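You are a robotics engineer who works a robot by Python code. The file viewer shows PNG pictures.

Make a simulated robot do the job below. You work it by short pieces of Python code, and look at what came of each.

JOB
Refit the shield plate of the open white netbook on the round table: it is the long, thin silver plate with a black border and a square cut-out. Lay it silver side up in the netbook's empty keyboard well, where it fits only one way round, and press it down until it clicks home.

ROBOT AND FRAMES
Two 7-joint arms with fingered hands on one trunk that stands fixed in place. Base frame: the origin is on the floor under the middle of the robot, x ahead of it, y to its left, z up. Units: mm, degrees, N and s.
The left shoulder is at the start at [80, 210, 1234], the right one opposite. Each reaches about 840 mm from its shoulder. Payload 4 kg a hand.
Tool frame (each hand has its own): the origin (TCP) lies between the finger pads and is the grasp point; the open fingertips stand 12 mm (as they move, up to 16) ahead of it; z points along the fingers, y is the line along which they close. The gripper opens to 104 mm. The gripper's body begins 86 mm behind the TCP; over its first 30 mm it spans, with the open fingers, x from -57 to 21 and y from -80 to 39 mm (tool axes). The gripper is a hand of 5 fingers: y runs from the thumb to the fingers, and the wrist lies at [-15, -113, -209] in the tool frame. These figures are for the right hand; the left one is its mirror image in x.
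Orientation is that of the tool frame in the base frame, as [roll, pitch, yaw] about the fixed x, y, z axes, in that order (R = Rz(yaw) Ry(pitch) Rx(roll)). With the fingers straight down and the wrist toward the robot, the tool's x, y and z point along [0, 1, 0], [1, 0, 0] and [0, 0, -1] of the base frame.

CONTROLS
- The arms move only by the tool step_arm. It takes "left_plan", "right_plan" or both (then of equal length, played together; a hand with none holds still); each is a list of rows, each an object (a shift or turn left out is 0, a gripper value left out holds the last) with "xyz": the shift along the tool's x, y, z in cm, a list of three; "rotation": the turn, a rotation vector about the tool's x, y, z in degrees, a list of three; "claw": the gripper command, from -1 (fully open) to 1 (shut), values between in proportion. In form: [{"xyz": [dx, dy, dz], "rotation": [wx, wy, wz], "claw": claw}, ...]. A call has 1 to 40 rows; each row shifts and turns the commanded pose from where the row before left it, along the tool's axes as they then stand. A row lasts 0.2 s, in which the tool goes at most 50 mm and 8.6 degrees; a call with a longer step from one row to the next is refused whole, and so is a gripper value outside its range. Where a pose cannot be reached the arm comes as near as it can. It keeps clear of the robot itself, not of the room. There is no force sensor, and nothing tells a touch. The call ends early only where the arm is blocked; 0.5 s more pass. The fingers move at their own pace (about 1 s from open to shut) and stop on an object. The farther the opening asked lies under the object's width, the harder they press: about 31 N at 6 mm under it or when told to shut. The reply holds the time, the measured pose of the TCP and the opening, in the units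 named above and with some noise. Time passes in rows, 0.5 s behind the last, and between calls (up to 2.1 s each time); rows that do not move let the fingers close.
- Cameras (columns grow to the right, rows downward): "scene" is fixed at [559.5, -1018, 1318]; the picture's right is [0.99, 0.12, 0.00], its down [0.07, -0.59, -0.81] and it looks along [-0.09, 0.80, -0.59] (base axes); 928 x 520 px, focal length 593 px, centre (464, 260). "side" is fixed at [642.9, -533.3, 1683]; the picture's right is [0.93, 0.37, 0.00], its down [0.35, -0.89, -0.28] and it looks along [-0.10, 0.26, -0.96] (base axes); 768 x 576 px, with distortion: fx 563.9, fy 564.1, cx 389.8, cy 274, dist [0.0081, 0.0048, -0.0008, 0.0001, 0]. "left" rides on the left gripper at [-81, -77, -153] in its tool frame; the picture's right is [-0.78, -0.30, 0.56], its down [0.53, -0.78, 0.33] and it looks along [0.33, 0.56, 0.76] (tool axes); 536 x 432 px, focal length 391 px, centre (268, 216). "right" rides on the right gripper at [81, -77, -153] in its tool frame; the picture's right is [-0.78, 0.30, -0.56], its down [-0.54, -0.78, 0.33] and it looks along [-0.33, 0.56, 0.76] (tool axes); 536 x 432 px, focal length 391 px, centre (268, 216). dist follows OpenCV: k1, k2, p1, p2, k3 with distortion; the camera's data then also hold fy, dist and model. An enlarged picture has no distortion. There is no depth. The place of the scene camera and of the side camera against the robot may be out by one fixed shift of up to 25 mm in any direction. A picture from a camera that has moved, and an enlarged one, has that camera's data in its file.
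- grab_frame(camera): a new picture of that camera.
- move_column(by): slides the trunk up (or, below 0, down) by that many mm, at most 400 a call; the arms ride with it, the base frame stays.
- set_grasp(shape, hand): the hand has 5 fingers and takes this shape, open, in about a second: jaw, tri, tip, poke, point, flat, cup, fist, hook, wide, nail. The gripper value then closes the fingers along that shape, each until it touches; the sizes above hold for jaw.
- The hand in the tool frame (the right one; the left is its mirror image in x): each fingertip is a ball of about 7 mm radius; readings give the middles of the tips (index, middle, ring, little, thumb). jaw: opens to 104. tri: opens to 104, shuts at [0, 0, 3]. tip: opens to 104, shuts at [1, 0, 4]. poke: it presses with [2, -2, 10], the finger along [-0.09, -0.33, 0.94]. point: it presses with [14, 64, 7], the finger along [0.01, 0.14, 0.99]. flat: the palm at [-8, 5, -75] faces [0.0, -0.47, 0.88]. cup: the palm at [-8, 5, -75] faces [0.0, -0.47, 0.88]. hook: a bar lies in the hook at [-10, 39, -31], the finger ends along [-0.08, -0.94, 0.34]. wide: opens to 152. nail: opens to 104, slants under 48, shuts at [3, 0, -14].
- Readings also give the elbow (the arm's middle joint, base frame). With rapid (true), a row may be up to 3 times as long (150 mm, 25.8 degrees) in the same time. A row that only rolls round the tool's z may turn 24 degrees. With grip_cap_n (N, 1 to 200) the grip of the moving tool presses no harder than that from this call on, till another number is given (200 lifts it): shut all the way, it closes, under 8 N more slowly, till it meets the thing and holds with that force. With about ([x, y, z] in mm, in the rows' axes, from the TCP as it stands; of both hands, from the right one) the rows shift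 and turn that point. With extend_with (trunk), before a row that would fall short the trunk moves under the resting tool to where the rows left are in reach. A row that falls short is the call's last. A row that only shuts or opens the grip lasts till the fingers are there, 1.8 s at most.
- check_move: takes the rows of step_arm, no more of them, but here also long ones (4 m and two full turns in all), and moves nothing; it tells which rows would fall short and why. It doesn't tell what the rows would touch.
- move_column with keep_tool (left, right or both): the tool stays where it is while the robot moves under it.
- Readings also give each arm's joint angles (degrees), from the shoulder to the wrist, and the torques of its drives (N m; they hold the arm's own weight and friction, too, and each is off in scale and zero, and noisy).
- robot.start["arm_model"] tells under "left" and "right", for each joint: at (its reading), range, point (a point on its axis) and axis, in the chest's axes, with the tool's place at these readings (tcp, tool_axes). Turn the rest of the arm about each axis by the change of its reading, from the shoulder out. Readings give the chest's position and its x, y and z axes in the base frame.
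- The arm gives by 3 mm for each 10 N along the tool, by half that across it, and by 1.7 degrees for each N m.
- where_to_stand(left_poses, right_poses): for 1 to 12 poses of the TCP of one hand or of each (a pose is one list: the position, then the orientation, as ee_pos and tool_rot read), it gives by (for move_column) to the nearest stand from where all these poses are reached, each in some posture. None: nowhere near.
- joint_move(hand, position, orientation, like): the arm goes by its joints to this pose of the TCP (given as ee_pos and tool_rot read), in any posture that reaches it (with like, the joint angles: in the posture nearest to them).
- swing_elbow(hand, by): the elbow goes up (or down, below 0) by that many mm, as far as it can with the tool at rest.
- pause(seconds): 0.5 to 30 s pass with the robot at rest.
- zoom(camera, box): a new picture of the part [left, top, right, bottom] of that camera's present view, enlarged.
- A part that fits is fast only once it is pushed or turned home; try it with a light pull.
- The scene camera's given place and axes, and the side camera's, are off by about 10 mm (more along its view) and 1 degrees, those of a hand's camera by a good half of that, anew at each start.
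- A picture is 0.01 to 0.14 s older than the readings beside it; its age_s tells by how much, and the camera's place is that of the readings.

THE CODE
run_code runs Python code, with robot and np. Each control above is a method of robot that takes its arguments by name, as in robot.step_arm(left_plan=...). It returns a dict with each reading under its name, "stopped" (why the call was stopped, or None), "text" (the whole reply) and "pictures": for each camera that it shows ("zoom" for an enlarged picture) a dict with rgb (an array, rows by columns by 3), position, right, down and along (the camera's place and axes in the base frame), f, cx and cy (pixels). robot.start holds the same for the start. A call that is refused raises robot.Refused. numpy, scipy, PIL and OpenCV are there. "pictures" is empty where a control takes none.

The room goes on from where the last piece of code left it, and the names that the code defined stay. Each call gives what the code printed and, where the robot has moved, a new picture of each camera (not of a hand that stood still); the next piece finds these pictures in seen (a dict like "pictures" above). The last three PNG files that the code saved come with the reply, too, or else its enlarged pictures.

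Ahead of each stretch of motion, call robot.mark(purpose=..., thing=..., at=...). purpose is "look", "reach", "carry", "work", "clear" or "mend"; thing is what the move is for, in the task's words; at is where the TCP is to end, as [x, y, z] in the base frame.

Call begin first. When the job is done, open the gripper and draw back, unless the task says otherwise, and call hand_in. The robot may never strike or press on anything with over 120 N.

Request:
begin()

```text
The code runs in /workdir/runs/start0.
time_s: 0.0
left_ee_pos: [548.4, 7.0, 1001.9]
left_tool_rot: [-179.9, 0.0, 90.1]
left_finger_gap: 103.6
left_shape: jaw
left_fingertips: [[-6.2, 58.5, 2.8], [11.7, 59.3, 3.6], [27.9, 60.6, 0.5], [43.5, 57.2, -19.5], [-0.1, -59.2, 1.7]]
left_joint angles: [-23.2, 42.7, -6.7, 88.9, -12.8, -98.1, 23.8]
left_joint torques: [0.14, 12.74, 0.08, 4.8, -0.3, 0.75, 0.06]
left_elbow: [255.9, 135.9, 1000.9]
right_ee_pos: [281.1, -390.8, 959.8]
right_tool_rot: [-179.9, -0.1, 90.1]
right_finger_gap: 103.5
right_shape: jaw
right_fingertips: [[5.7, 58.7, 3.5], [-10.9, 59.4, 3.8], [-28.2, 59.0, -0.2], [-43.1, 56.8, -18.6], [0.1, -59.3, 1.9]]
right_joint angles: [67.5, 8.8, -1.2, 128.9, 37.8, -115.2, -43.0]
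right_joint torques: [-0.02, 5.0, 0.07, 4.0, 0.52, 0.6, -0.07]
right_elbow: [88.2, -234.3, 936.0]
trunk travel left (down, up): [-609.0, 231.0]
chest position: [2.8, -1.9, 1233.1]
chest axes: [[1.0, 0.0, -0.002], [0.0, 1.0, 0.0009], [0.002, -0.0009, 1.0]]
at 0 s; pictures: scene, right, left, side
```

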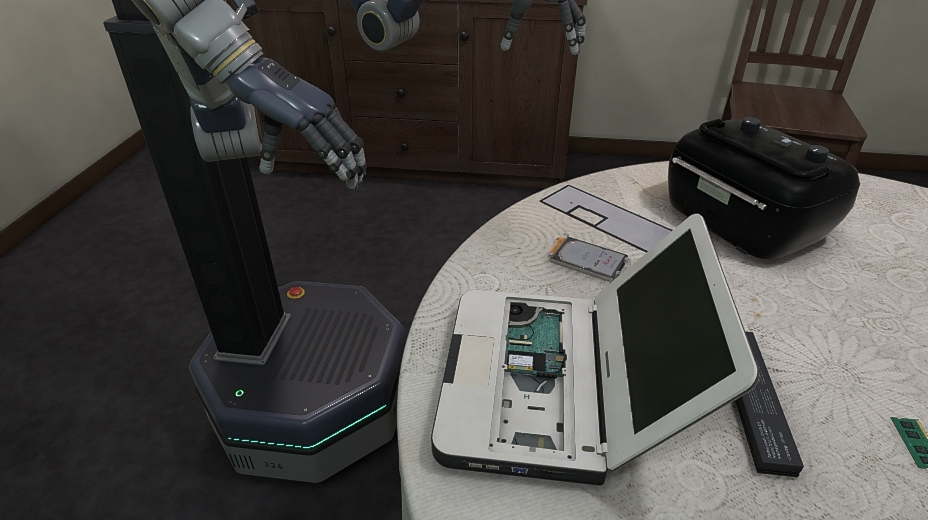

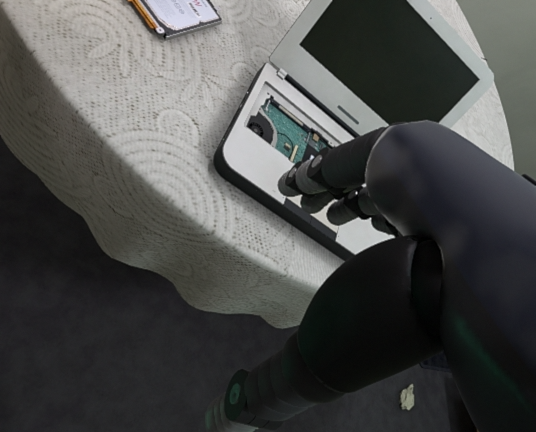

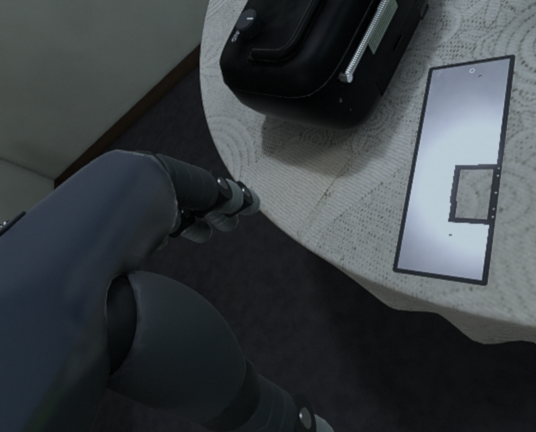

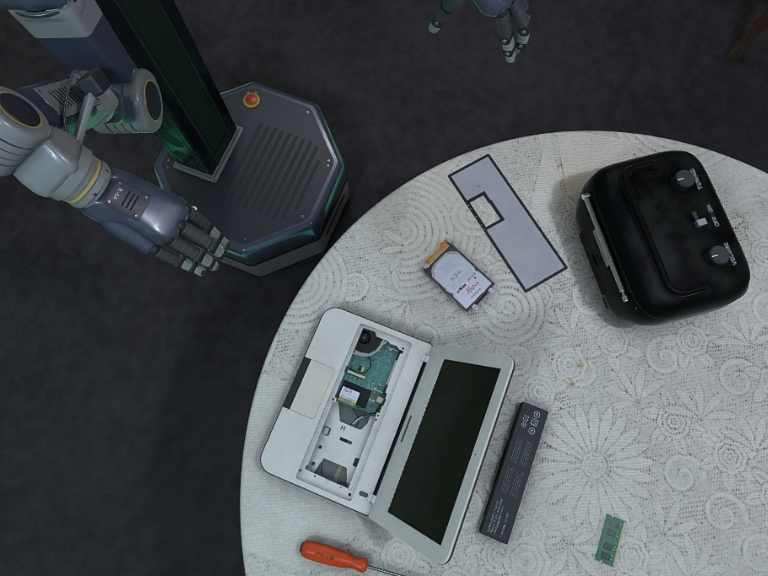

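```python
import numpy as np, cv2
from PIL import Image
print(robot.start.keys())
for k,v in robot.start['pictures'].items():
    print(k, {a:(b if a!='rgb' else b.shape) for a,b in v.items()})
print(robot.start['arm_model'])
z1=robot.zoom(camera='side', box=[430,140,590,300])
z2=robot.zoom(camera='side', box=[250,300,450,520])
z3=robot.zoom(camera='scene', box=[420,270,630,500])
for i,z in enumerate([z1,z2,z3]):
    p=z['pictures']['zoom']
    print({a:(b if a!='rgb' else b.shape) for a,b in p.items()})
    Image.fromarray(p['rgb']).save(f'z{i}.png')
```

```text
dict_keys(['stopped', 'text', 'time_s', 'left_ee_pos', 'left_tool_rot', 'left_finger_gap', 'left_shape', 'left_fingertips', 'left_joint angles', 'left_joint torques', 'left_elbow', 'right_ee_pos', 'right_tool_rot', 'right_finger_gap', 'right_shape', 'right_fingertips', 'right_joint angles', 'right_joint torques', 'right_elbow', 'trunk travel left (down, up)', 'chest position', 'chest axes', 'pictures', 'arm_model'])
scene {'position': array([  559.5, -1018. ,  1318. ]), 'right': array([0.9932, 0.1164, 0.    ]), 'down': array([ 0.0689, -0.5878, -0.806 ]), 'along': array([-0.0938,  0.8006, -0.5919]), 'f': 592.7, 'cx': 464.0, 'cy': 260.0, 'age_s': 0.12, 'rgb': (520, 928, 3)}
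right {'position': array([ 203.9, -309.8, 1112.3]), 'right': array([ 0.297 , -0.7759,  0.5565]), 'down': array([-0.7771, -0.5351, -0.3314]), 'along': array([ 0.5549, -0.3341, -0.7619]), 'f': 390.8, 'cx': 268.0, 'cy': 216.0, 'age_s': 0.042, 'rgb': (432, 536, 3)}
left {'position': array([ 473.2,  -73.5, 1154.7]), 'right': array([-0.2979, -0.7748, -0.5575]), 'down': array([-0.777 ,  0.5361, -0.33  ]), 'along': array([ 0.5546,  0.3349, -0.7618]), 'f': 390.8, 'cx': 268.0, 'cy': 216.0, 'age_s': 0.053, 'rgb': (432, 536, 3)}
side {'position': array([ 642.9, -533.3, 1683. ]), 'right': array([0.9298, 0.368 , 0.    ]), 'down': array([ 0.3535, -0.8931, -0.2783]), 'along': array([-0.1024,  0.2587, -0.9605]), 'f': 563.9, 'cx': 389.8, 'cy': 274.0, 'fy': 564.1, 'dist': array([ 0.0081,  0.0048, -0.0008,  0.0001,  0.    ]), 'model': 'radial', 'age_s': 0.067, 'rgb': (576, 768, 3)}
{'left': {'at': [-23.17, 42.67, -6.7, 88.88, -12.83, -98.15, 23.8], 'range': [[-107.0, 107.0], [-66.0, 124.0], [-147.0, 147.0], [2.0, 147.0], [-164.0, 164.0], [-115.0, 115.0], [-172.0, 172.0]], 'point': [[77.4, 211.2, 70.1], [77.6, 211.1, 0.1], [133.8, 187.1, -66.0], [252.4, 138.8, -233.6], [301.3, 105.7, -155.3], [431.1, 24.3, -20.6], [473.4, 24.2, -76.4]], 'axis': [[-0.002, 0.0009, 1.0], [-0.3934, -0.9194, 0.0001], [-0.6246, 0.2673, 0.7338], [-0.4694, -0.8794, -0.0792], [-0.6363, 0.3991, -0.6602], [-0.3218, -0.9151, -0.243], [-0.6039, 0.0007, 0.7971]], 'slides': [False, False, False, False, False, False, False], 'tcp': [545.1, 9.1, -229.5], 'tool_axes': [[0.0002, 1.0, -0.0007], [1.0, -0.0002, 0.0026], [0.0026, -0.0007, -1.0]]}, 'right': {'at': [67.55, 8.77, -1.16, 128.87, 37.8, -115.21, -42.96], 'range': [[-107.0, 107.0], [-66.0, 124.0], [-147.0, 147.0], [2.0, 147.0], [-164.0, 164.0], [-115.0, 115.0], [-172.0,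 172.0]], 'point': [[77.4, -208.8, 70.4], [77.6, -208.9, 0.4], [83.0, -221.6, -88.5], [87.7, -233.3, -299.1], [107.7, -278.8, -214.6], [162.9, -404.5, -63.6], [205.2, -404.5, -119.4]], 'axis': [[0.002, -0.0009, -1.0], [-0.9242, -0.3819, -0.0015], [0.0602, -0.1418, -0.9881], [-0.9164, -0.4003, 0.0016], [0.2703, -0.6159, 0.74], [-0.5432, -0.7322, -0.4109], [0.604, -0.0008, -0.797]], 'slides': [False, False, False, False, False, False, False], 'tcp': [276.9, -389.7, -272.5], 'tool_axes': [[0.0001, 1.0, -0.0009], [1.0, -0.0001, 0.0027], [0.0027, -0.0009, -1.0]]}}
{'position': array([ 642.9, -533.3, 1683. ]), 'right': array([0.9298, 0.368 , 0.    ]), 'down': array([ 0.3535, -0.8931, -0.2783]), 'along': array([-0.1024,  0.2587, -0.9605]), 'f': 2032.2, 'cx': -48.8, 'cy': 482.1, 'age_s': 0.067, 'rgb': (576, 768, 3)}
{'position': array([ 642.9, -533.3, 1683. ]), 'right': array([0.9298, 0.368 , 0.    ]), 'down': array([ 0.3535, -0.8931, -0.2783]), 'along': array([-0.1024,  0.2587, -0.9605]), 'f': 1478.4, 'cx': 488.1, 'cy': -68.3, 'age_s': 0.067, 'rgb': (576, 768, 3)}
{'position': array([  559.5, -1018. ,  1318. ]), 'right': array([0.9932, 0.1164, 0.    ]), 'down': array([ 0.0689, -0.5878, -0.806 ]), 'along': array([-0.0938,  0.8006, -0.5919]), 'f': 1339.9, 'cx': 326.1, 'cy': -22.6, 'age_s': 0.12, 'rgb': (520, 928, 3)}
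at 0 s; pictures: z0.png, z1.png, z2.png
```

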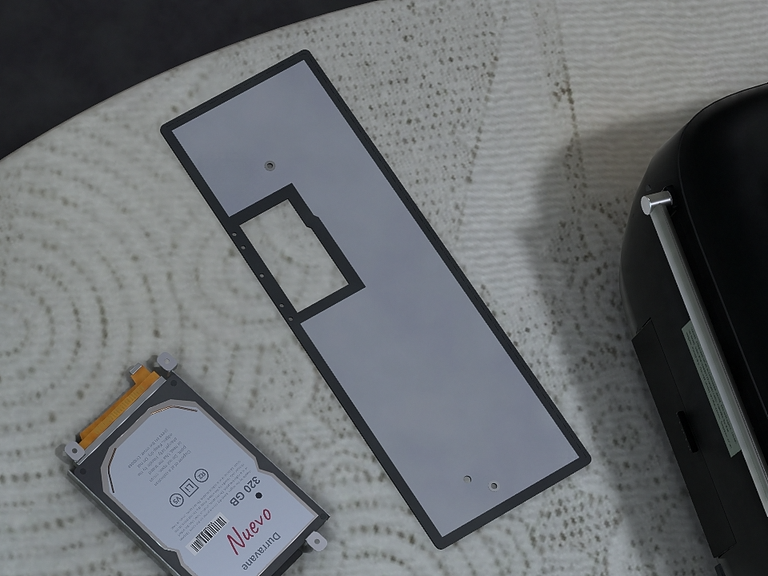

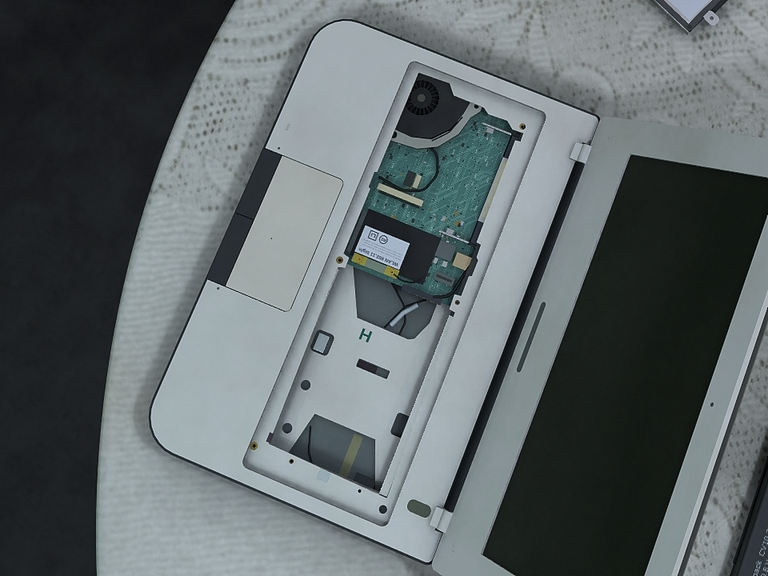

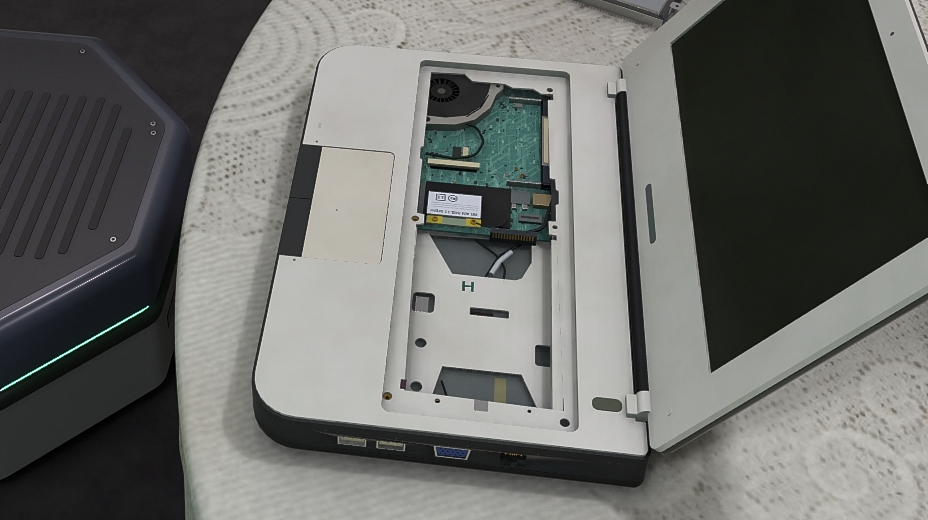

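```python
Z={}
def zm(name,cam,box,save=True):
    z=robot.zoom(camera=cam, box=box)
    p=z['pictures']['zoom']; Z[name]=p
    if save: Image.fromarray(p['rgb']).save(f'{name}.png')
    return p
zm('a1','side',[290,315,418,411])
zm('a2','side',[280,410,408,506])
zm('a3','scene',[530,170,690,260])
```

```text
at 0 s; pictures: a1.png, a2.png, a3.png
```

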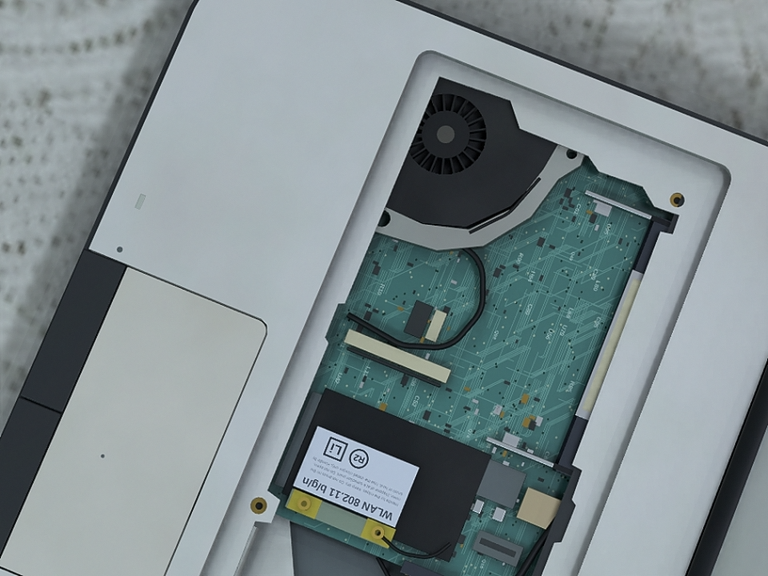

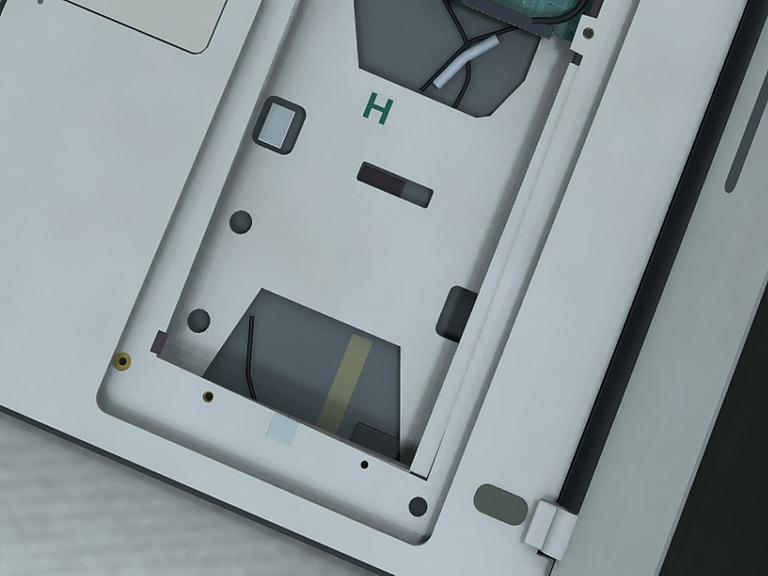

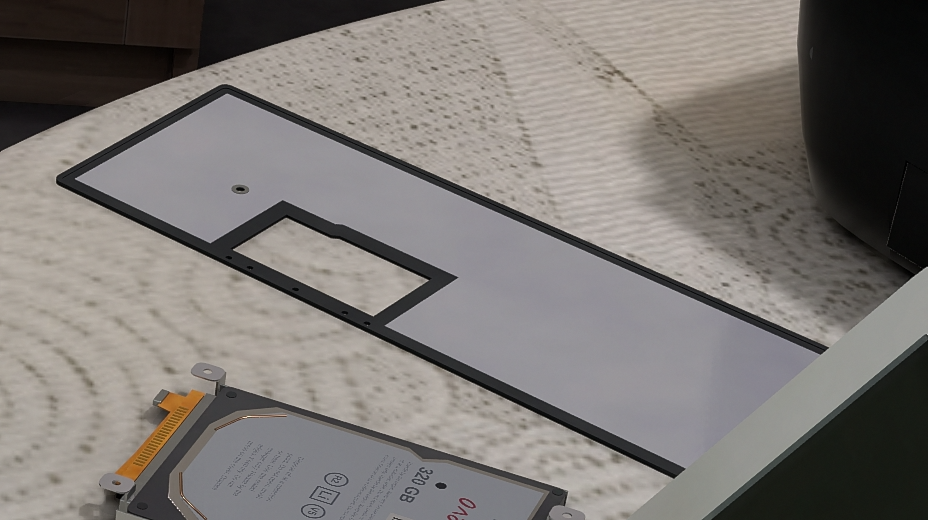

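```python
zm('l1','left',[370,40,536,300])
zm('r1','right',[200,40,400,260])
zm('a4','scene',[470,280,610,380])
```

```text
at 0 s; pictures: l1.png, r1.png, a4.png
```

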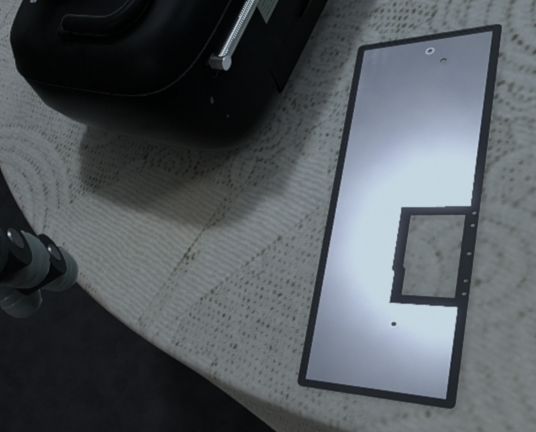

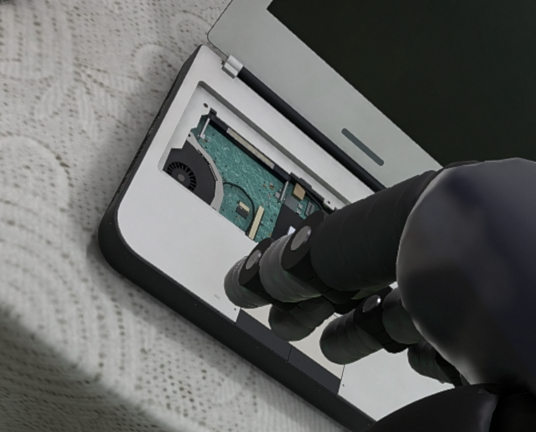

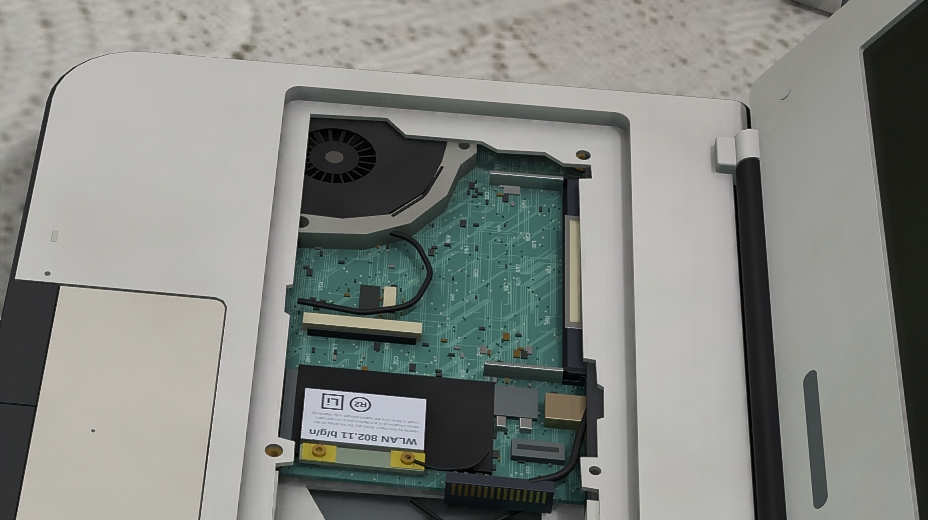

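```python
Z['z0']=z1['pictures']['zoom'];Z['z1']=z2['pictures']['zoom'];Z['z2']=z3['pictures']['zoom']
def ray(p,u,v):
    d=np.array(p['along'])+np.array(p['right'])*(u-p['cx'])/p['f']+np.array(p['down'])*(v-p['cy'])/p.get('fy',p['f'])
    return np.array(p['position'],float), d/np.linalg.norm(d)
def proj(p,X):
    d=np.array(X,float)-p['position']
    z=d@p['along']
    return np.stack([p['cx']+p['f']*(d@p['right'])/z, p['cy']+p.get('fy',p['f'])*(d@p['down'])/z],-1)
def tri(obs):
    A=np.zeros((3,3));b=np.zeros(3);rs=[]
    for n,u,v in obs:
        o,d=ray(Z[n],u,v);M=np.eye(3)-np.outer(d,d);A+=M;b+=M@o;rs.append((o,d))
    X=np.linalg.solve(A,b)
    return X.round(1),[round(float(np.linalg.norm(np.cross(X-o,d))),1) for o,d in rs]
def onz(n,u,v,z):
    o,d=ray(Z[n] if isinstance(n,str) else n,u,v);return o+d*(z-o[2])/d[2]
print('A',tri([('z0',160,129),('l1',455,408),('a3',54,180)]))
print('B',tri([('z0',306,48),('l1',298,386),('a3',226,83)]))
print('A',tri([('z0',160,129),('a3',54,180)]))
print('B',tri([('z0',306,48),('a3',226,83)]))
print('C',tri([('z0',593,462),('l1',358,44)]))
print('D',tri([('z0',439,551),('l1',501,24)]))
print('hole',tri([('z0',269.5,165.5),('l1',394,324),('a3',240,189)]))
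print('screw1',tri([('a1',677,200),('a4',583,154.5),('r1',206,105)]))
print('screw1',tri([('a1',677,200),('a4',583,154.5)]))
print('screw2',tri([('a1',258,505.5),('a4',273.5,451)]))
print('screw3',tri([('a2',122,361),('z2',386.5,396)]))
print('hole4',tri([('a2',418,506),('z2',565,422.5)]))
print('fan',tri([('a1',445.5,134),('a4',335,156.5),('r1',181,175)]))
```

```text
A (array([573.6, -74.7, 760.7]), [1.7, 13.5, 13.6])
B (array([627.7,  -5.7, 759.2]), [1.2, 14.5, 15.5])
A (array([580.5, -82.7, 771.1]), [5.9, 5.9])
B (array([634.2, -15.2, 771.9]), [7.1, 7.1])
C (array([ 823.8, -160.7,  743.9]), [4.5, 4.5])
D (array([ 767.7, -229.7,  742.7]), [5.0, 5.0])
hole (array([631.6, -73.1, 758.9]), [1.3, 13.6, 14.4])
screw1 (array([ 615.7, -395.3,  779.3]), [4.6, 8.1, 4.5])
screw1 (array([ 617. , -400.2,  790.2]), [4.8, 4.8])
screw2 (array([ 544.3, -513.3,  789.4]), [4.1, 4.1])
screw3 (array([ 538.9, -626.7,  788.3]), [3.4, 3.4])
hole4 (array([ 621.2, -631.2,  787.9]), [3.9, 3.9])
fan (array([ 550.9, -401.1,  777.5]), [4.6, 8.0, 4.4])
at 0 s; pictures: none, as the robot has not moved
```

```python
zm('p1','side',[435,145,563,241])
zm('h1','scene',[240,90,400,200])
zm('h2','side',[130,190,258,286])
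```

```text
at 0 s; pictures: p1.png, h1.png, h2.png
```

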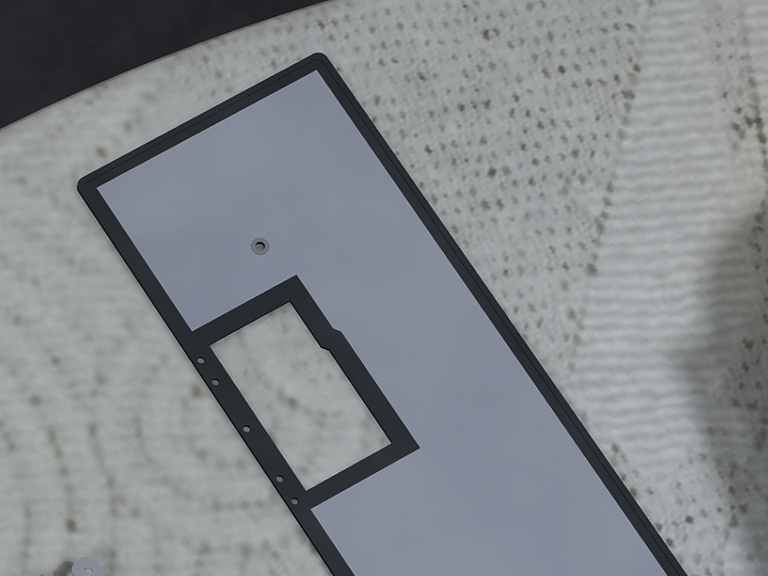

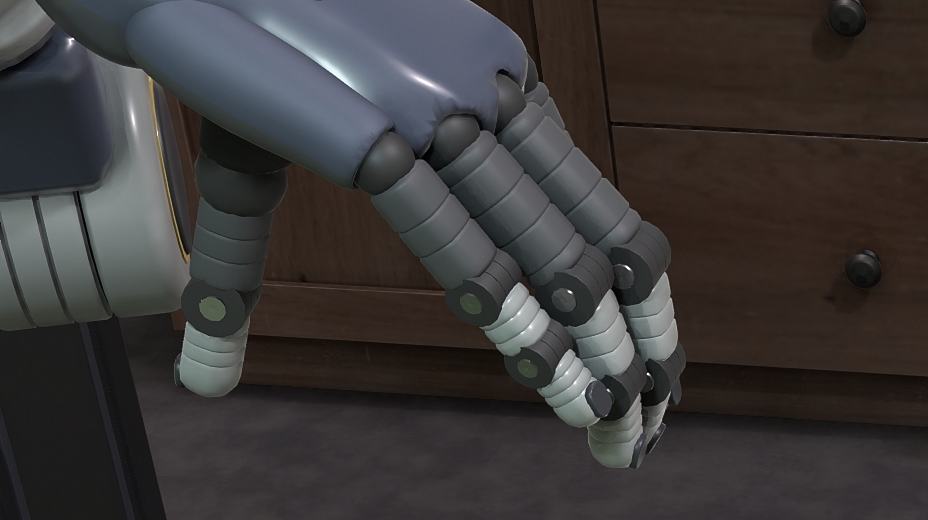

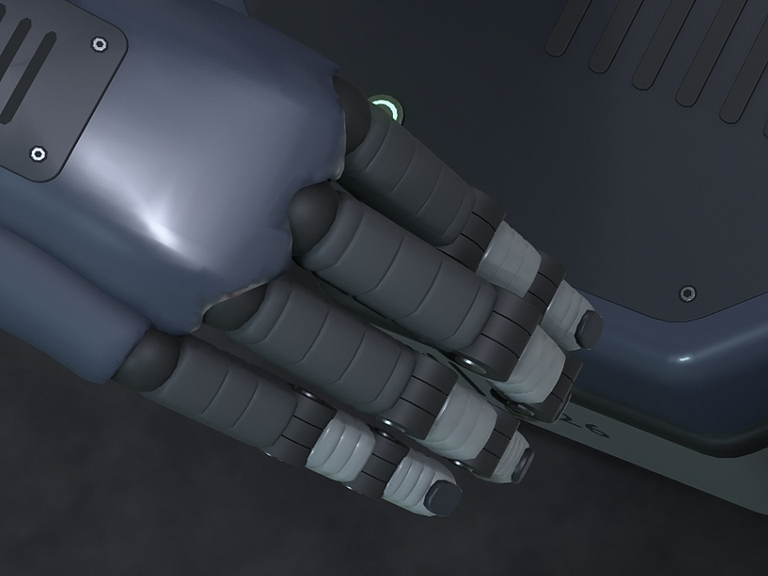

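```python
zm('p2','side',[470,205,598,301])
zm('h3','scene',[470,0,625,87])
zm('h4','side',[415,0,543,96])
```

```text
at 0 s; pictures: p2.png, h3.png, h4.png
```

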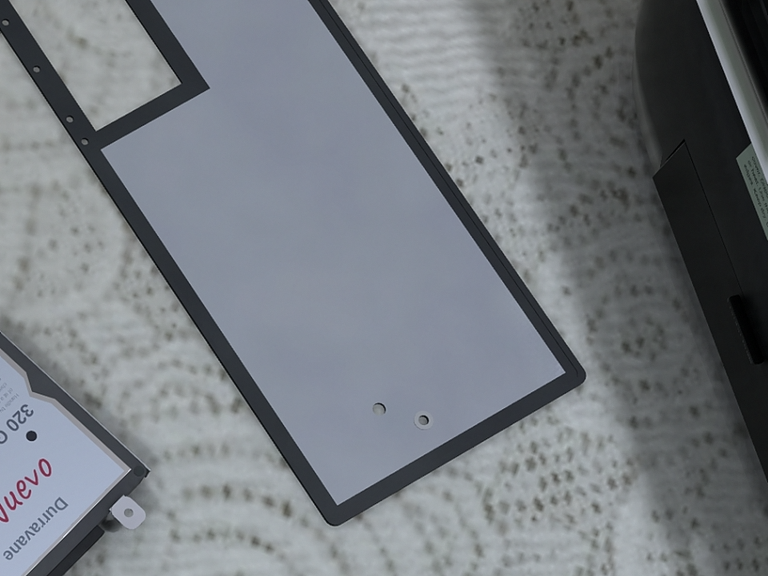

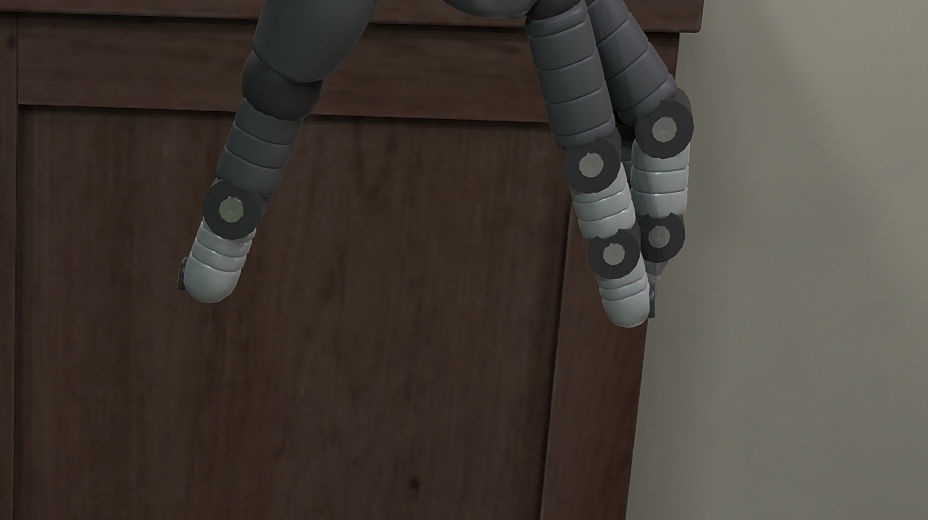

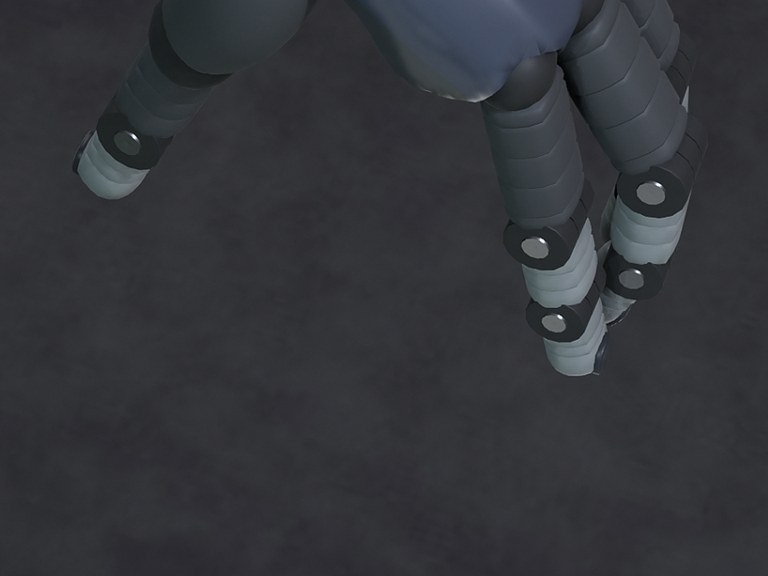

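```python
from scipy.spatial.transform import Rotation as Rot
from scipy.optimize import least_squares
CAM={}
for n in ['z0','z1','a1','a2','p1','p2','h2','h4']: CAM[n]='side'
for n in ['z2','a3','a4','h1','h3']: CAM[n]='scene'
CAM['l1']='left';CAM['r1']='right'
def zm(name,cam,box,save=True):
    z=robot.zoom(camera=cam, box=box)
    p=z['pictures']['zoom']; Z[name]=p; CAM[name]=cam
    if save: Image.fromarray(p['rgb']).save(f'{name}.png')
    return p
zm('S1','side',[240,120,540,345],False); zm('S2','side',[230,300,530,525],False); zm('S3','side',[468,120,768,345],False); zm('S4','side',[468,330,768,555],False)
zm('C1','scene',[400,150,740,340],False); zm('C2','scene',[390,320,730,510],False); zm('C3','scene',[620,250,928,423],False)
zm('L1','left',[190,0,536,279],False); zm('L2','left',[290,150,536,348],False)
zm('R1','right',[0,0,300,242],False); zm('R2','right',[80,130,380,372],False)
def ortho(p,z,x0,x1,y0,y1,s=2.0):
    xs=np.arange(x0,x1,1/s);ys=np.arange(y1,y0,-1/s)
    X,Y=np.meshgrid(xs,ys);P=np.stack([X,Y,np.full_like(X,z)],-1)
    uv=proj(p,P)-0.5
    return cv2.remap(p['rgb'],uv[...,0].astype('f4'),uv[...,1].astype('f4'),cv2.INTER_CUBIC)
ims=[ortho(Z[n],750,400,900,-450,50,1.2) for n in ['S1','C1','L1','R1']]
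Image.fromarray(np.vstack([np.hstack(ims[:2]),np.hstack(ims[2:])])).save('o.png')
```

```text
at 0 s; pictures: o.png
```

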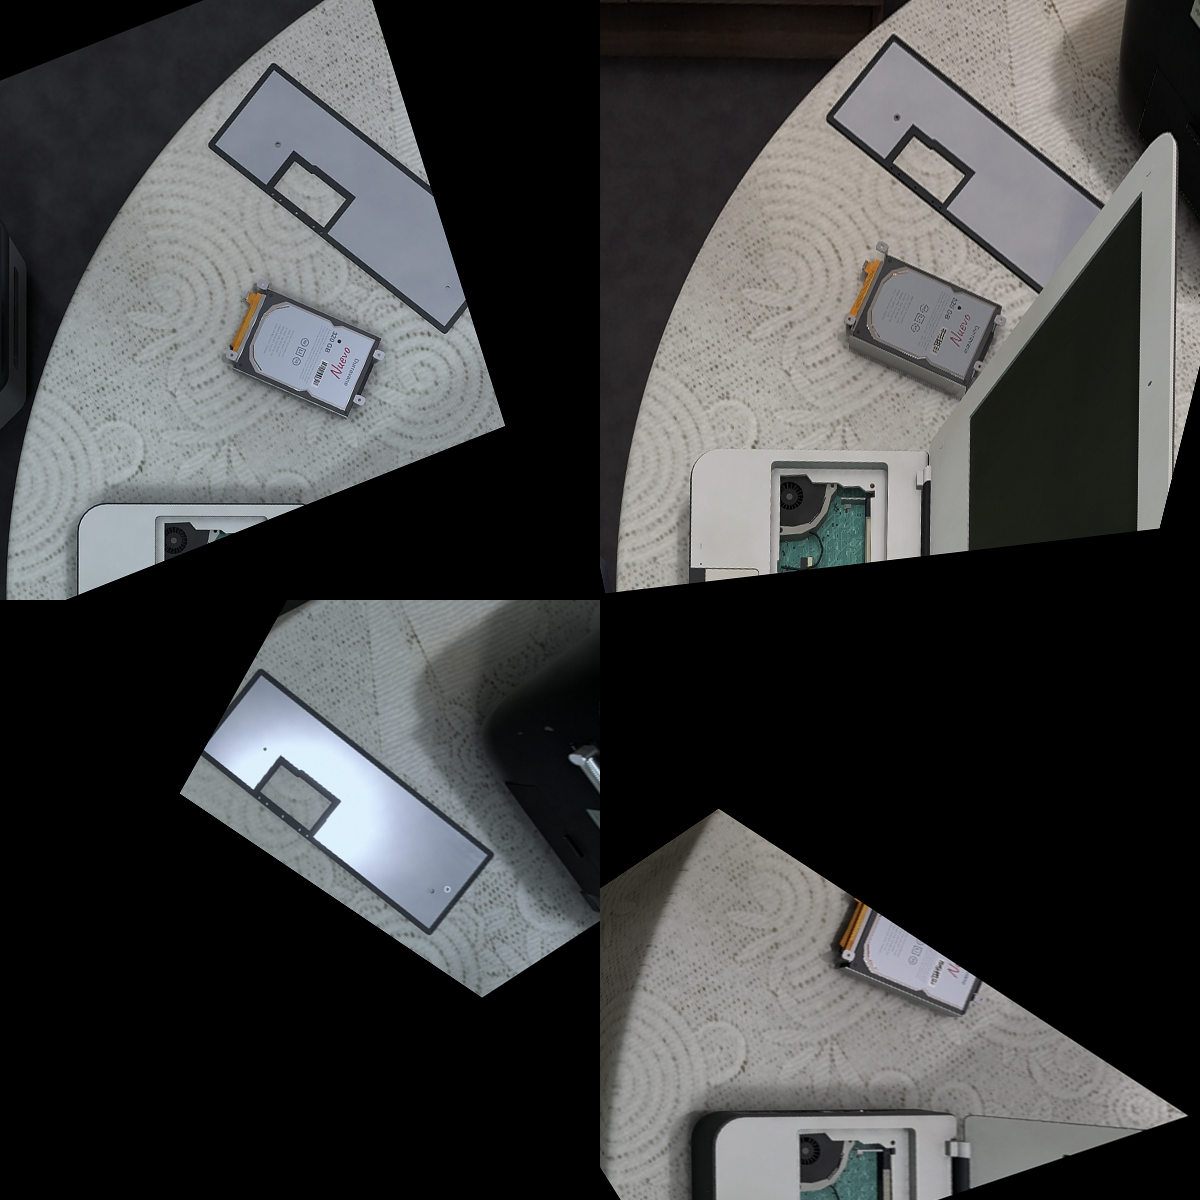

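```python
COR={c:np.zeros(6) for c in ['side','scene','left','right']}
def corr(p,c):
    R=np.stack([p['right'],p['down'],p['along']],1).astype(float)
    U,_,Vt=np.linalg.svd(R);R=U@Vt
    q=dict(p);q['position']=np.array(p['position'],float)+R@c[:3]
    R2=R@Rot.from_rotvec(np.radians(c[3:])).as_matrix()
    q['right'],q['down'],q['along']=R2.T
    return q
def cp(n): return corr(Z[n],COR[CAM[n]])
def prep(im):
    g=cv2.cvtColor(im,cv2.COLOR_RGB2GRAY).astype('f4')
    m=(im.sum(-1)>0).astype('f4')
    b=cv2.GaussianBlur(g*m,(0,0),8)/(cv2.GaussianBlur(m,(0,0),8)+1e-3)
    h=cv2.GaussianBlur((g-b)/(b+5)*m,(0,0),1.0)
    return h,m,b
def match(n1,n2,z,box=(380,1100,-750,80),s=1.5,search=40,step=22,half=22,thr=0.6):
    p1,p2=cp(n1),cp(n2)
    o1,o2=ortho(p1,z,*box,s),ortho(p2,z,*box,s)
    h1,m1,b1=prep(o1);h2,m2,b2=prep(o2)
    S=int(search*s);H=int(half*s);out=[]
    for y in range(S+H,h1.shape[0]-S-H,int(step*s)):
        for x in range(S+H,h1.shape[1]-S-H,int(step*s)):
            if m1[y-H:y+H+1,x-H:x+H+1].min()==0 or m2[y,x]==0: continue
            g=o1[y-H:y+H+1,x-H:x+H+1].mean(-1)
            if np.percentile(g,0.5)<55: continue
            t=h1[y-H:y+H+1,x-H:x+H+1]
            if t.std()<0.012: continue
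            r=cv2.matchTemplate(h2[y-H-S:y+H+S+1,x-H-S:x+H+S+1],t,cv2.TM_CCOEFF_NORMED)
            _,mx,_,(ix,iy)=cv2.minMaxLoc(r)
            if mx<thr or ix in(0,2*S) or iy in (0,2*S): continue
            r2=r.copy();r2[max(0,iy-4):iy+5,max(0,ix-4):ix+5]=-1
            if r2.max()>mx-0.12: continue
            dx=0.5*(r[iy,ix-1]-r[iy,ix+1])/(r[iy,ix-1]-2*mx+r[iy,ix+1]);dy=0.5*(r[iy-1,ix]-r[iy+1,ix])/(r[iy-1,ix]-2*mx+r[iy+1,ix])
            P1=np.array([box[0]+x/s,box[3]-y/s,z]);P2=np.array([box[0]+(x+ix+dx-S)/s,box[3]-(y+iy+dy-S)/s,z])
            out.append((P1,P2))
    if len(out)<5: return None
    A=np.array([o[0] for o in out]);B=np.array([o[1] for o in out])
    Hh,inl=cv2.findHomography(A[:,:2],B[:,:2],cv2.RANSAC,0.7)
    if Hh is None: return None
    inl=inl.ravel()>0
    print(n1,n2,len(A),inl.sum(),(B-A)[inl].mean(0).round(1))
    return (n1,proj(p1,A[inl]),n2,proj(p2,B[inl]))
MT=[]
for a,b in [('S1','C1'),('S2','C2'),('S3','C1'),('S4','C3'),('S3','C3'),('S1','L1'),('S3','L1'),('S1','L2'),('S1','R1'),('S1','R2'),('S2','R2'),('C1','R1'),('C1','L1')]:
    m=match(a,b,750)
    if m and len(m[1])>=6: MT.append(m)
```

```text
S1 C1 58 58 [12.5 18.5  0. ]
S3 C1 17 17 [18.1 20.8  0. ]
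S4 C3 88 87 [17.8 11.6  0. ]
S3 L1 29 29 [-13.5  -2.4   0. ]
S1 R1 53 53 [1.2 0.5 0. ]
S1 R2 6 6 [ 1.6 -0.9  0. ]
C1 R1 45 45 [-10.8 -17.6   0. ]
C1 L1 14 14 [-30.4 -24.    0. ]
at 0 s; pictures: none, as the robot has not moved
```

```python
def T_of(r,h='right'):
    return np.array(r[h+'_ee_pos'],float), Rot.from_euler('xyz',r[h+'_tool_rot'],degrees=True).as_matrix()
def tipsW(r,h='right'):
    p,R=T_of(r,h); return p+np.array(r[h+'_fingertips'])@R.T
tr,tl=tipsW(robot.start,'right'),tipsW(robot.start,'left')
KN=[('h1',211,370,tr[4]),('h1',579,403,tr[3]),('h1',612,445,tr[2]),('h3',210,276,tl[4]),('h3',626,303,tl[0]),('h4',108,171,tl[4]),('h4',572,351,tl[0]),('h2',428,490,tr[3]),('h2',500,458,tr[2])]
PT={'hole':[('p1',260,246),('l1',394,324),('a3',240,189)],
'screw1':[('a1',677,200),('a4',583,154.5),('r1',206,105)],
'screw2':[('a1',258,505.5),('a4',273.5,451)],
'screw3':[('a2',122,361),('z2',386.5,396)],
'hole4':[('a2',418,506),('z2',565,422.5)],
'fan':[('a1',445.5,134),('a4',335,156.5),('r1',181,175)],
'dot':[('a1',119.5,249.5),('a4',47.5,273)],
'tp':[('a1',102.5,456),('a4',93.5,431)],
'sA':[('p1',96.5,187),('a3',74,179)],
'sB':[('p1',317,70),('a3',227,93)],
'hole2':[('p2',423.5,420),('l1',430,50.5)],
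}
cams=['side','scene','left','right']
def rays(p,uv):
    uv=np.atleast_2d(uv)
    d=p['along'][None]+np.outer((uv[:,0]-p['cx'])/p['f'],p['right'])+np.outer((uv[:,1]-p['cy'])/p['f'],p['down'])
    return p['position'],d/np.linalg.norm(d,axis=1,keepdims=True)
def triP(ps,obs):
    A=np.zeros((3,3));b=np.zeros(3);rs=[]
    for n,u,v in obs:
        o,d=ray(ps[n],u,v);M=np.eye(3)-np.outer(d,d);A+=M;b+=M@o;rs.append((o,d))
    X=np.linalg.solve(A,b)
    return X,np.concatenate([np.cross(X-o,d) for o,d in rs])
def tric(obs):
    X,r=triP({n:cp(n) for n,_,_ in obs},obs);return X.round(2),np.linalg.norm(r.reshape(-1,3),axis=1).round(2)
EXTRA=[]
def resid(x,verbose=False):
    c={k:x[6*i:6*i+6] for i,k in enumerate(cams)};zt=x[24]
    need=set([m[0] for m in MT]+[m[2] for m in MT]+[k[0] for k in KN]+[o[0] for v in PT.values() for o in v])
    ps={n:corr(Z[n],c[CAM[n]]) for n in need}
    r=[]
    for n1,u1,n2,u2 in MT:
        o,d=rays(ps[n1],u1);P1=o+d*((zt-o[2])/d[:,2])[:,None]
        o,d=rays(ps[n2],u2);P2=o+d*((zt-o[2])/d[:,2])[:,None]
        e=(P1-P2)[:,:2];r.append(e.ravel()/0.3/np.sqrt(max(1,len(e)/15)))
        if verbose: print(n1,n2,len(e),e.mean(0).round(2),e.std(0).round(2))
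    for n,u,v,X in KN:
        o,d=ray(ps[n],u,v);e=np.cross(X-o,d);r.append(e/1.0)
        if verbose: print('kn',n,np.linalg.norm(e).round(2),(proj(ps[n],X)-[u,v]).round(1))
    for k,obs in PT.items():
        X,e=triP(ps,obs);r.append(e/0.3)
        if verbose: print(k,X.round(1),np.linalg.norm(e.reshape(-1,3),axis=1).round(2))
    for k in cams:
        r.append(c[k]/([15,15,20,1,1,1] if k in('side','scene') else [4,4,5,.5,.5,.5]))
    for f in EXTRA: r.append(np.atleast_1d(f(x)))
    return np.concatenate(r)
def BA(x0):
    global ZT
    s=least_squares(resid,x0,loss='soft_l1',x_scale='jac')
    resid(s.x,True)
    for i,k in enumerate(cams): COR[k]=s.x[6*i:6*i+6];print(k,COR[k].round(2))
    ZT=s.x[24];cov=np.linalg.inv(s.jac.T@s.jac);print('table',ZT,np.sqrt(cov[24,24]))
    return s.x
xs=BA(np.r_[np.zeros(24),750])
```

```text
S1 C1 58 [-0.    0.01] [0.11 0.09]
S3 C1 17 [-0.01 -0.01] [0.13 0.1 ]
S4 C3 87 [0.   0.01] [0.1  0.06]
S3 L1 29 [-0.01  0.  ] [0.15 0.13]
S1 R1 53 [ 0.   -0.01] [0.09 0.07]
S1 R2 6 [0.05 0.06] [0.08 0.09]
C1 R1 45 [0.01 0.03] [0.11 0.13]
C1 L1 14 [0.02 0.02] [0.2  0.14]
kn h1 0.27 [ 0.2 -1. ]
kn h1 0.69 [1.5 2.5]
kn h1 0.9 [ 2.7 -2.4]
kn h3 0.54 [-1.3  1.5]
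kn h3 0.69 [1.4 2.1]
kn h4 0.23 [ 0.3 -1. ]
kn h4 0.05 [ 0.2 -0. ]
kn h2 0.19 [-0.9  0.1]
kn h2 1.41 [-6.5 -1.4]
hole [626.  -76.7 752.5] [0.04 0.07 0.03]
screw1 [ 607.8 -399.4  774.3] [0.06 0.11 0.16]
screw2 [ 535.6 -514.2  773.9] [0.06 0.06]
screw3 [ 531.1 -628.6  773.8] [0.14 0.14]
hole4 [ 613.8 -632.4  773.9] [0.09 0.09]
fan [ 543.7 -405.3  771.9] [0.53 0.5  0.95]
dot [ 475.9 -467.1  779.2] [0.03 0.03]
tp [ 493.6 -517.8  778.5] [0.09 0.09]
sA [574.3 -76.4 752. ] [0.02 0.02]
sB [622.7 -15.8 752.6] [0.09 0.09]
hole2 [ 778.7 -193.2  752.9] [0.11 0.11]
side [-3.01  0.46  8.24 -0.1  -0.11 -0.17]
scene [-6.06  9.83  6.9  -0.13 -0.63 -0.44]
left [-0.72 -2.62  2.83  0.38  0.11 -0.44]
right [-0.55  2.28  4.36 -0.28  0.    0.49]
table 751.0093649740835 1.003100881685698
at 0 s; pictures: none, as the robot has not moved
```

```python
ZP=752.6
sil={'A':onz(cp('p1'),96.5,187,ZP),'B':onz(cp('p1'),317,70,ZP),'C':onz(cp('p2'),565.5,373,ZP),'D':onz(cp('p2'),338,505,ZP)}
for k,v in sil.items(): print(k,v.round(2))
u=(sil['D']-sil['A']+sil['C']-sil['B']);print(np.linalg.norm(sil['D']-sil['A']),np.linalg.norm(sil['C']-sil['B']),np.linalg.norm(sil['B']-sil['A']),np.linalg.norm(sil['C']-sil['D']))
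u/=np.linalg.norm(u);angP=np.degrees(np.arctan2(u[1],u[0]));cP=sum(sil.values())/4;print(angP,cP)
def orthoF(p,c,ang,z,u0,u1,v0,v1,s=4.0,grid=True):
    a=np.radians(ang);U=np.array([np.cos(a),np.sin(a),0]);V=np.array([-np.sin(a),np.cos(a),0])
    us=np.arange(u0,u1,1/s);vs=np.arange(v1,v0,-1/s)
    A,B=np.meshgrid(us,vs);P=np.array([c[0],c[1],z])+A[...,None]*U+B[...,None]*V
    uv=proj(p,P)-0.5
    im=cv2.remap(p['rgb'],uv[...,0].astype('f4'),uv[...,1].astype('f4'),cv2.INTER_CUBIC)
    if grid:
        im=im.copy()
        for t in range(int(np.ceil(u0/10)*10),int(u1),10):
            x=int(round((t-u0)*s));cv2.line(im,(x,0),(x,8),(255,255,0),1)
            if t%20==0: cv2.putText(im,str(t),(x-10,20),0,0.35,(255,255,0),1)
        for t in range(int(np.ceil(v0/10)*10),int(v1),10):
            y=int(round((v1-t)*s));cv2.line(im,(0,y),(8,y),(255,255,0),1);cv2.putText(im,str(t),(10,y+4),0,0.35,(255,255,0),1)
    return im
def mosaic(ns,*a,**k):
    out=None
    for n in ns:
        im=orthoF(cp(n),*a,**k)
        if out is None: out=im
        else:
            m=cv2.dilate((out.sum(-1)==0).astype('u1'),np.ones((5,5),'u1'))>0; m&=im.sum(-1)>0; out[m]=im[m]
    return out
i1=mosaic(['p1','p2'],cP,angP,ZP,-140,140,-55,55)
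cW=np.array([575.,-512,0]);angW=-92.5
i2=mosaic(['a1','a2','z1'],cW,angW,778.8,-140,140,-55,55)
i3=mosaic(['a4','z2'],cW,angW,778.8,-140,140,-55,55)
Image.fromarray(np.vstack([i1,i2,i3])).save('o.png')
```

```text
A [574.32 -76.73 752.6 ]
B [622.79 -15.79 752.6 ]
C [ 811.92 -164.97  752.6 ]
D [ 763.84 -225.9   752.6 ]
241.19308877480393 240.89004974734576 77.86570812723673 77.6141107593955
-38.235961408426995 [ 693.21895257 -120.84817615  752.6       ]
at 0 s; pictures: o.png
```

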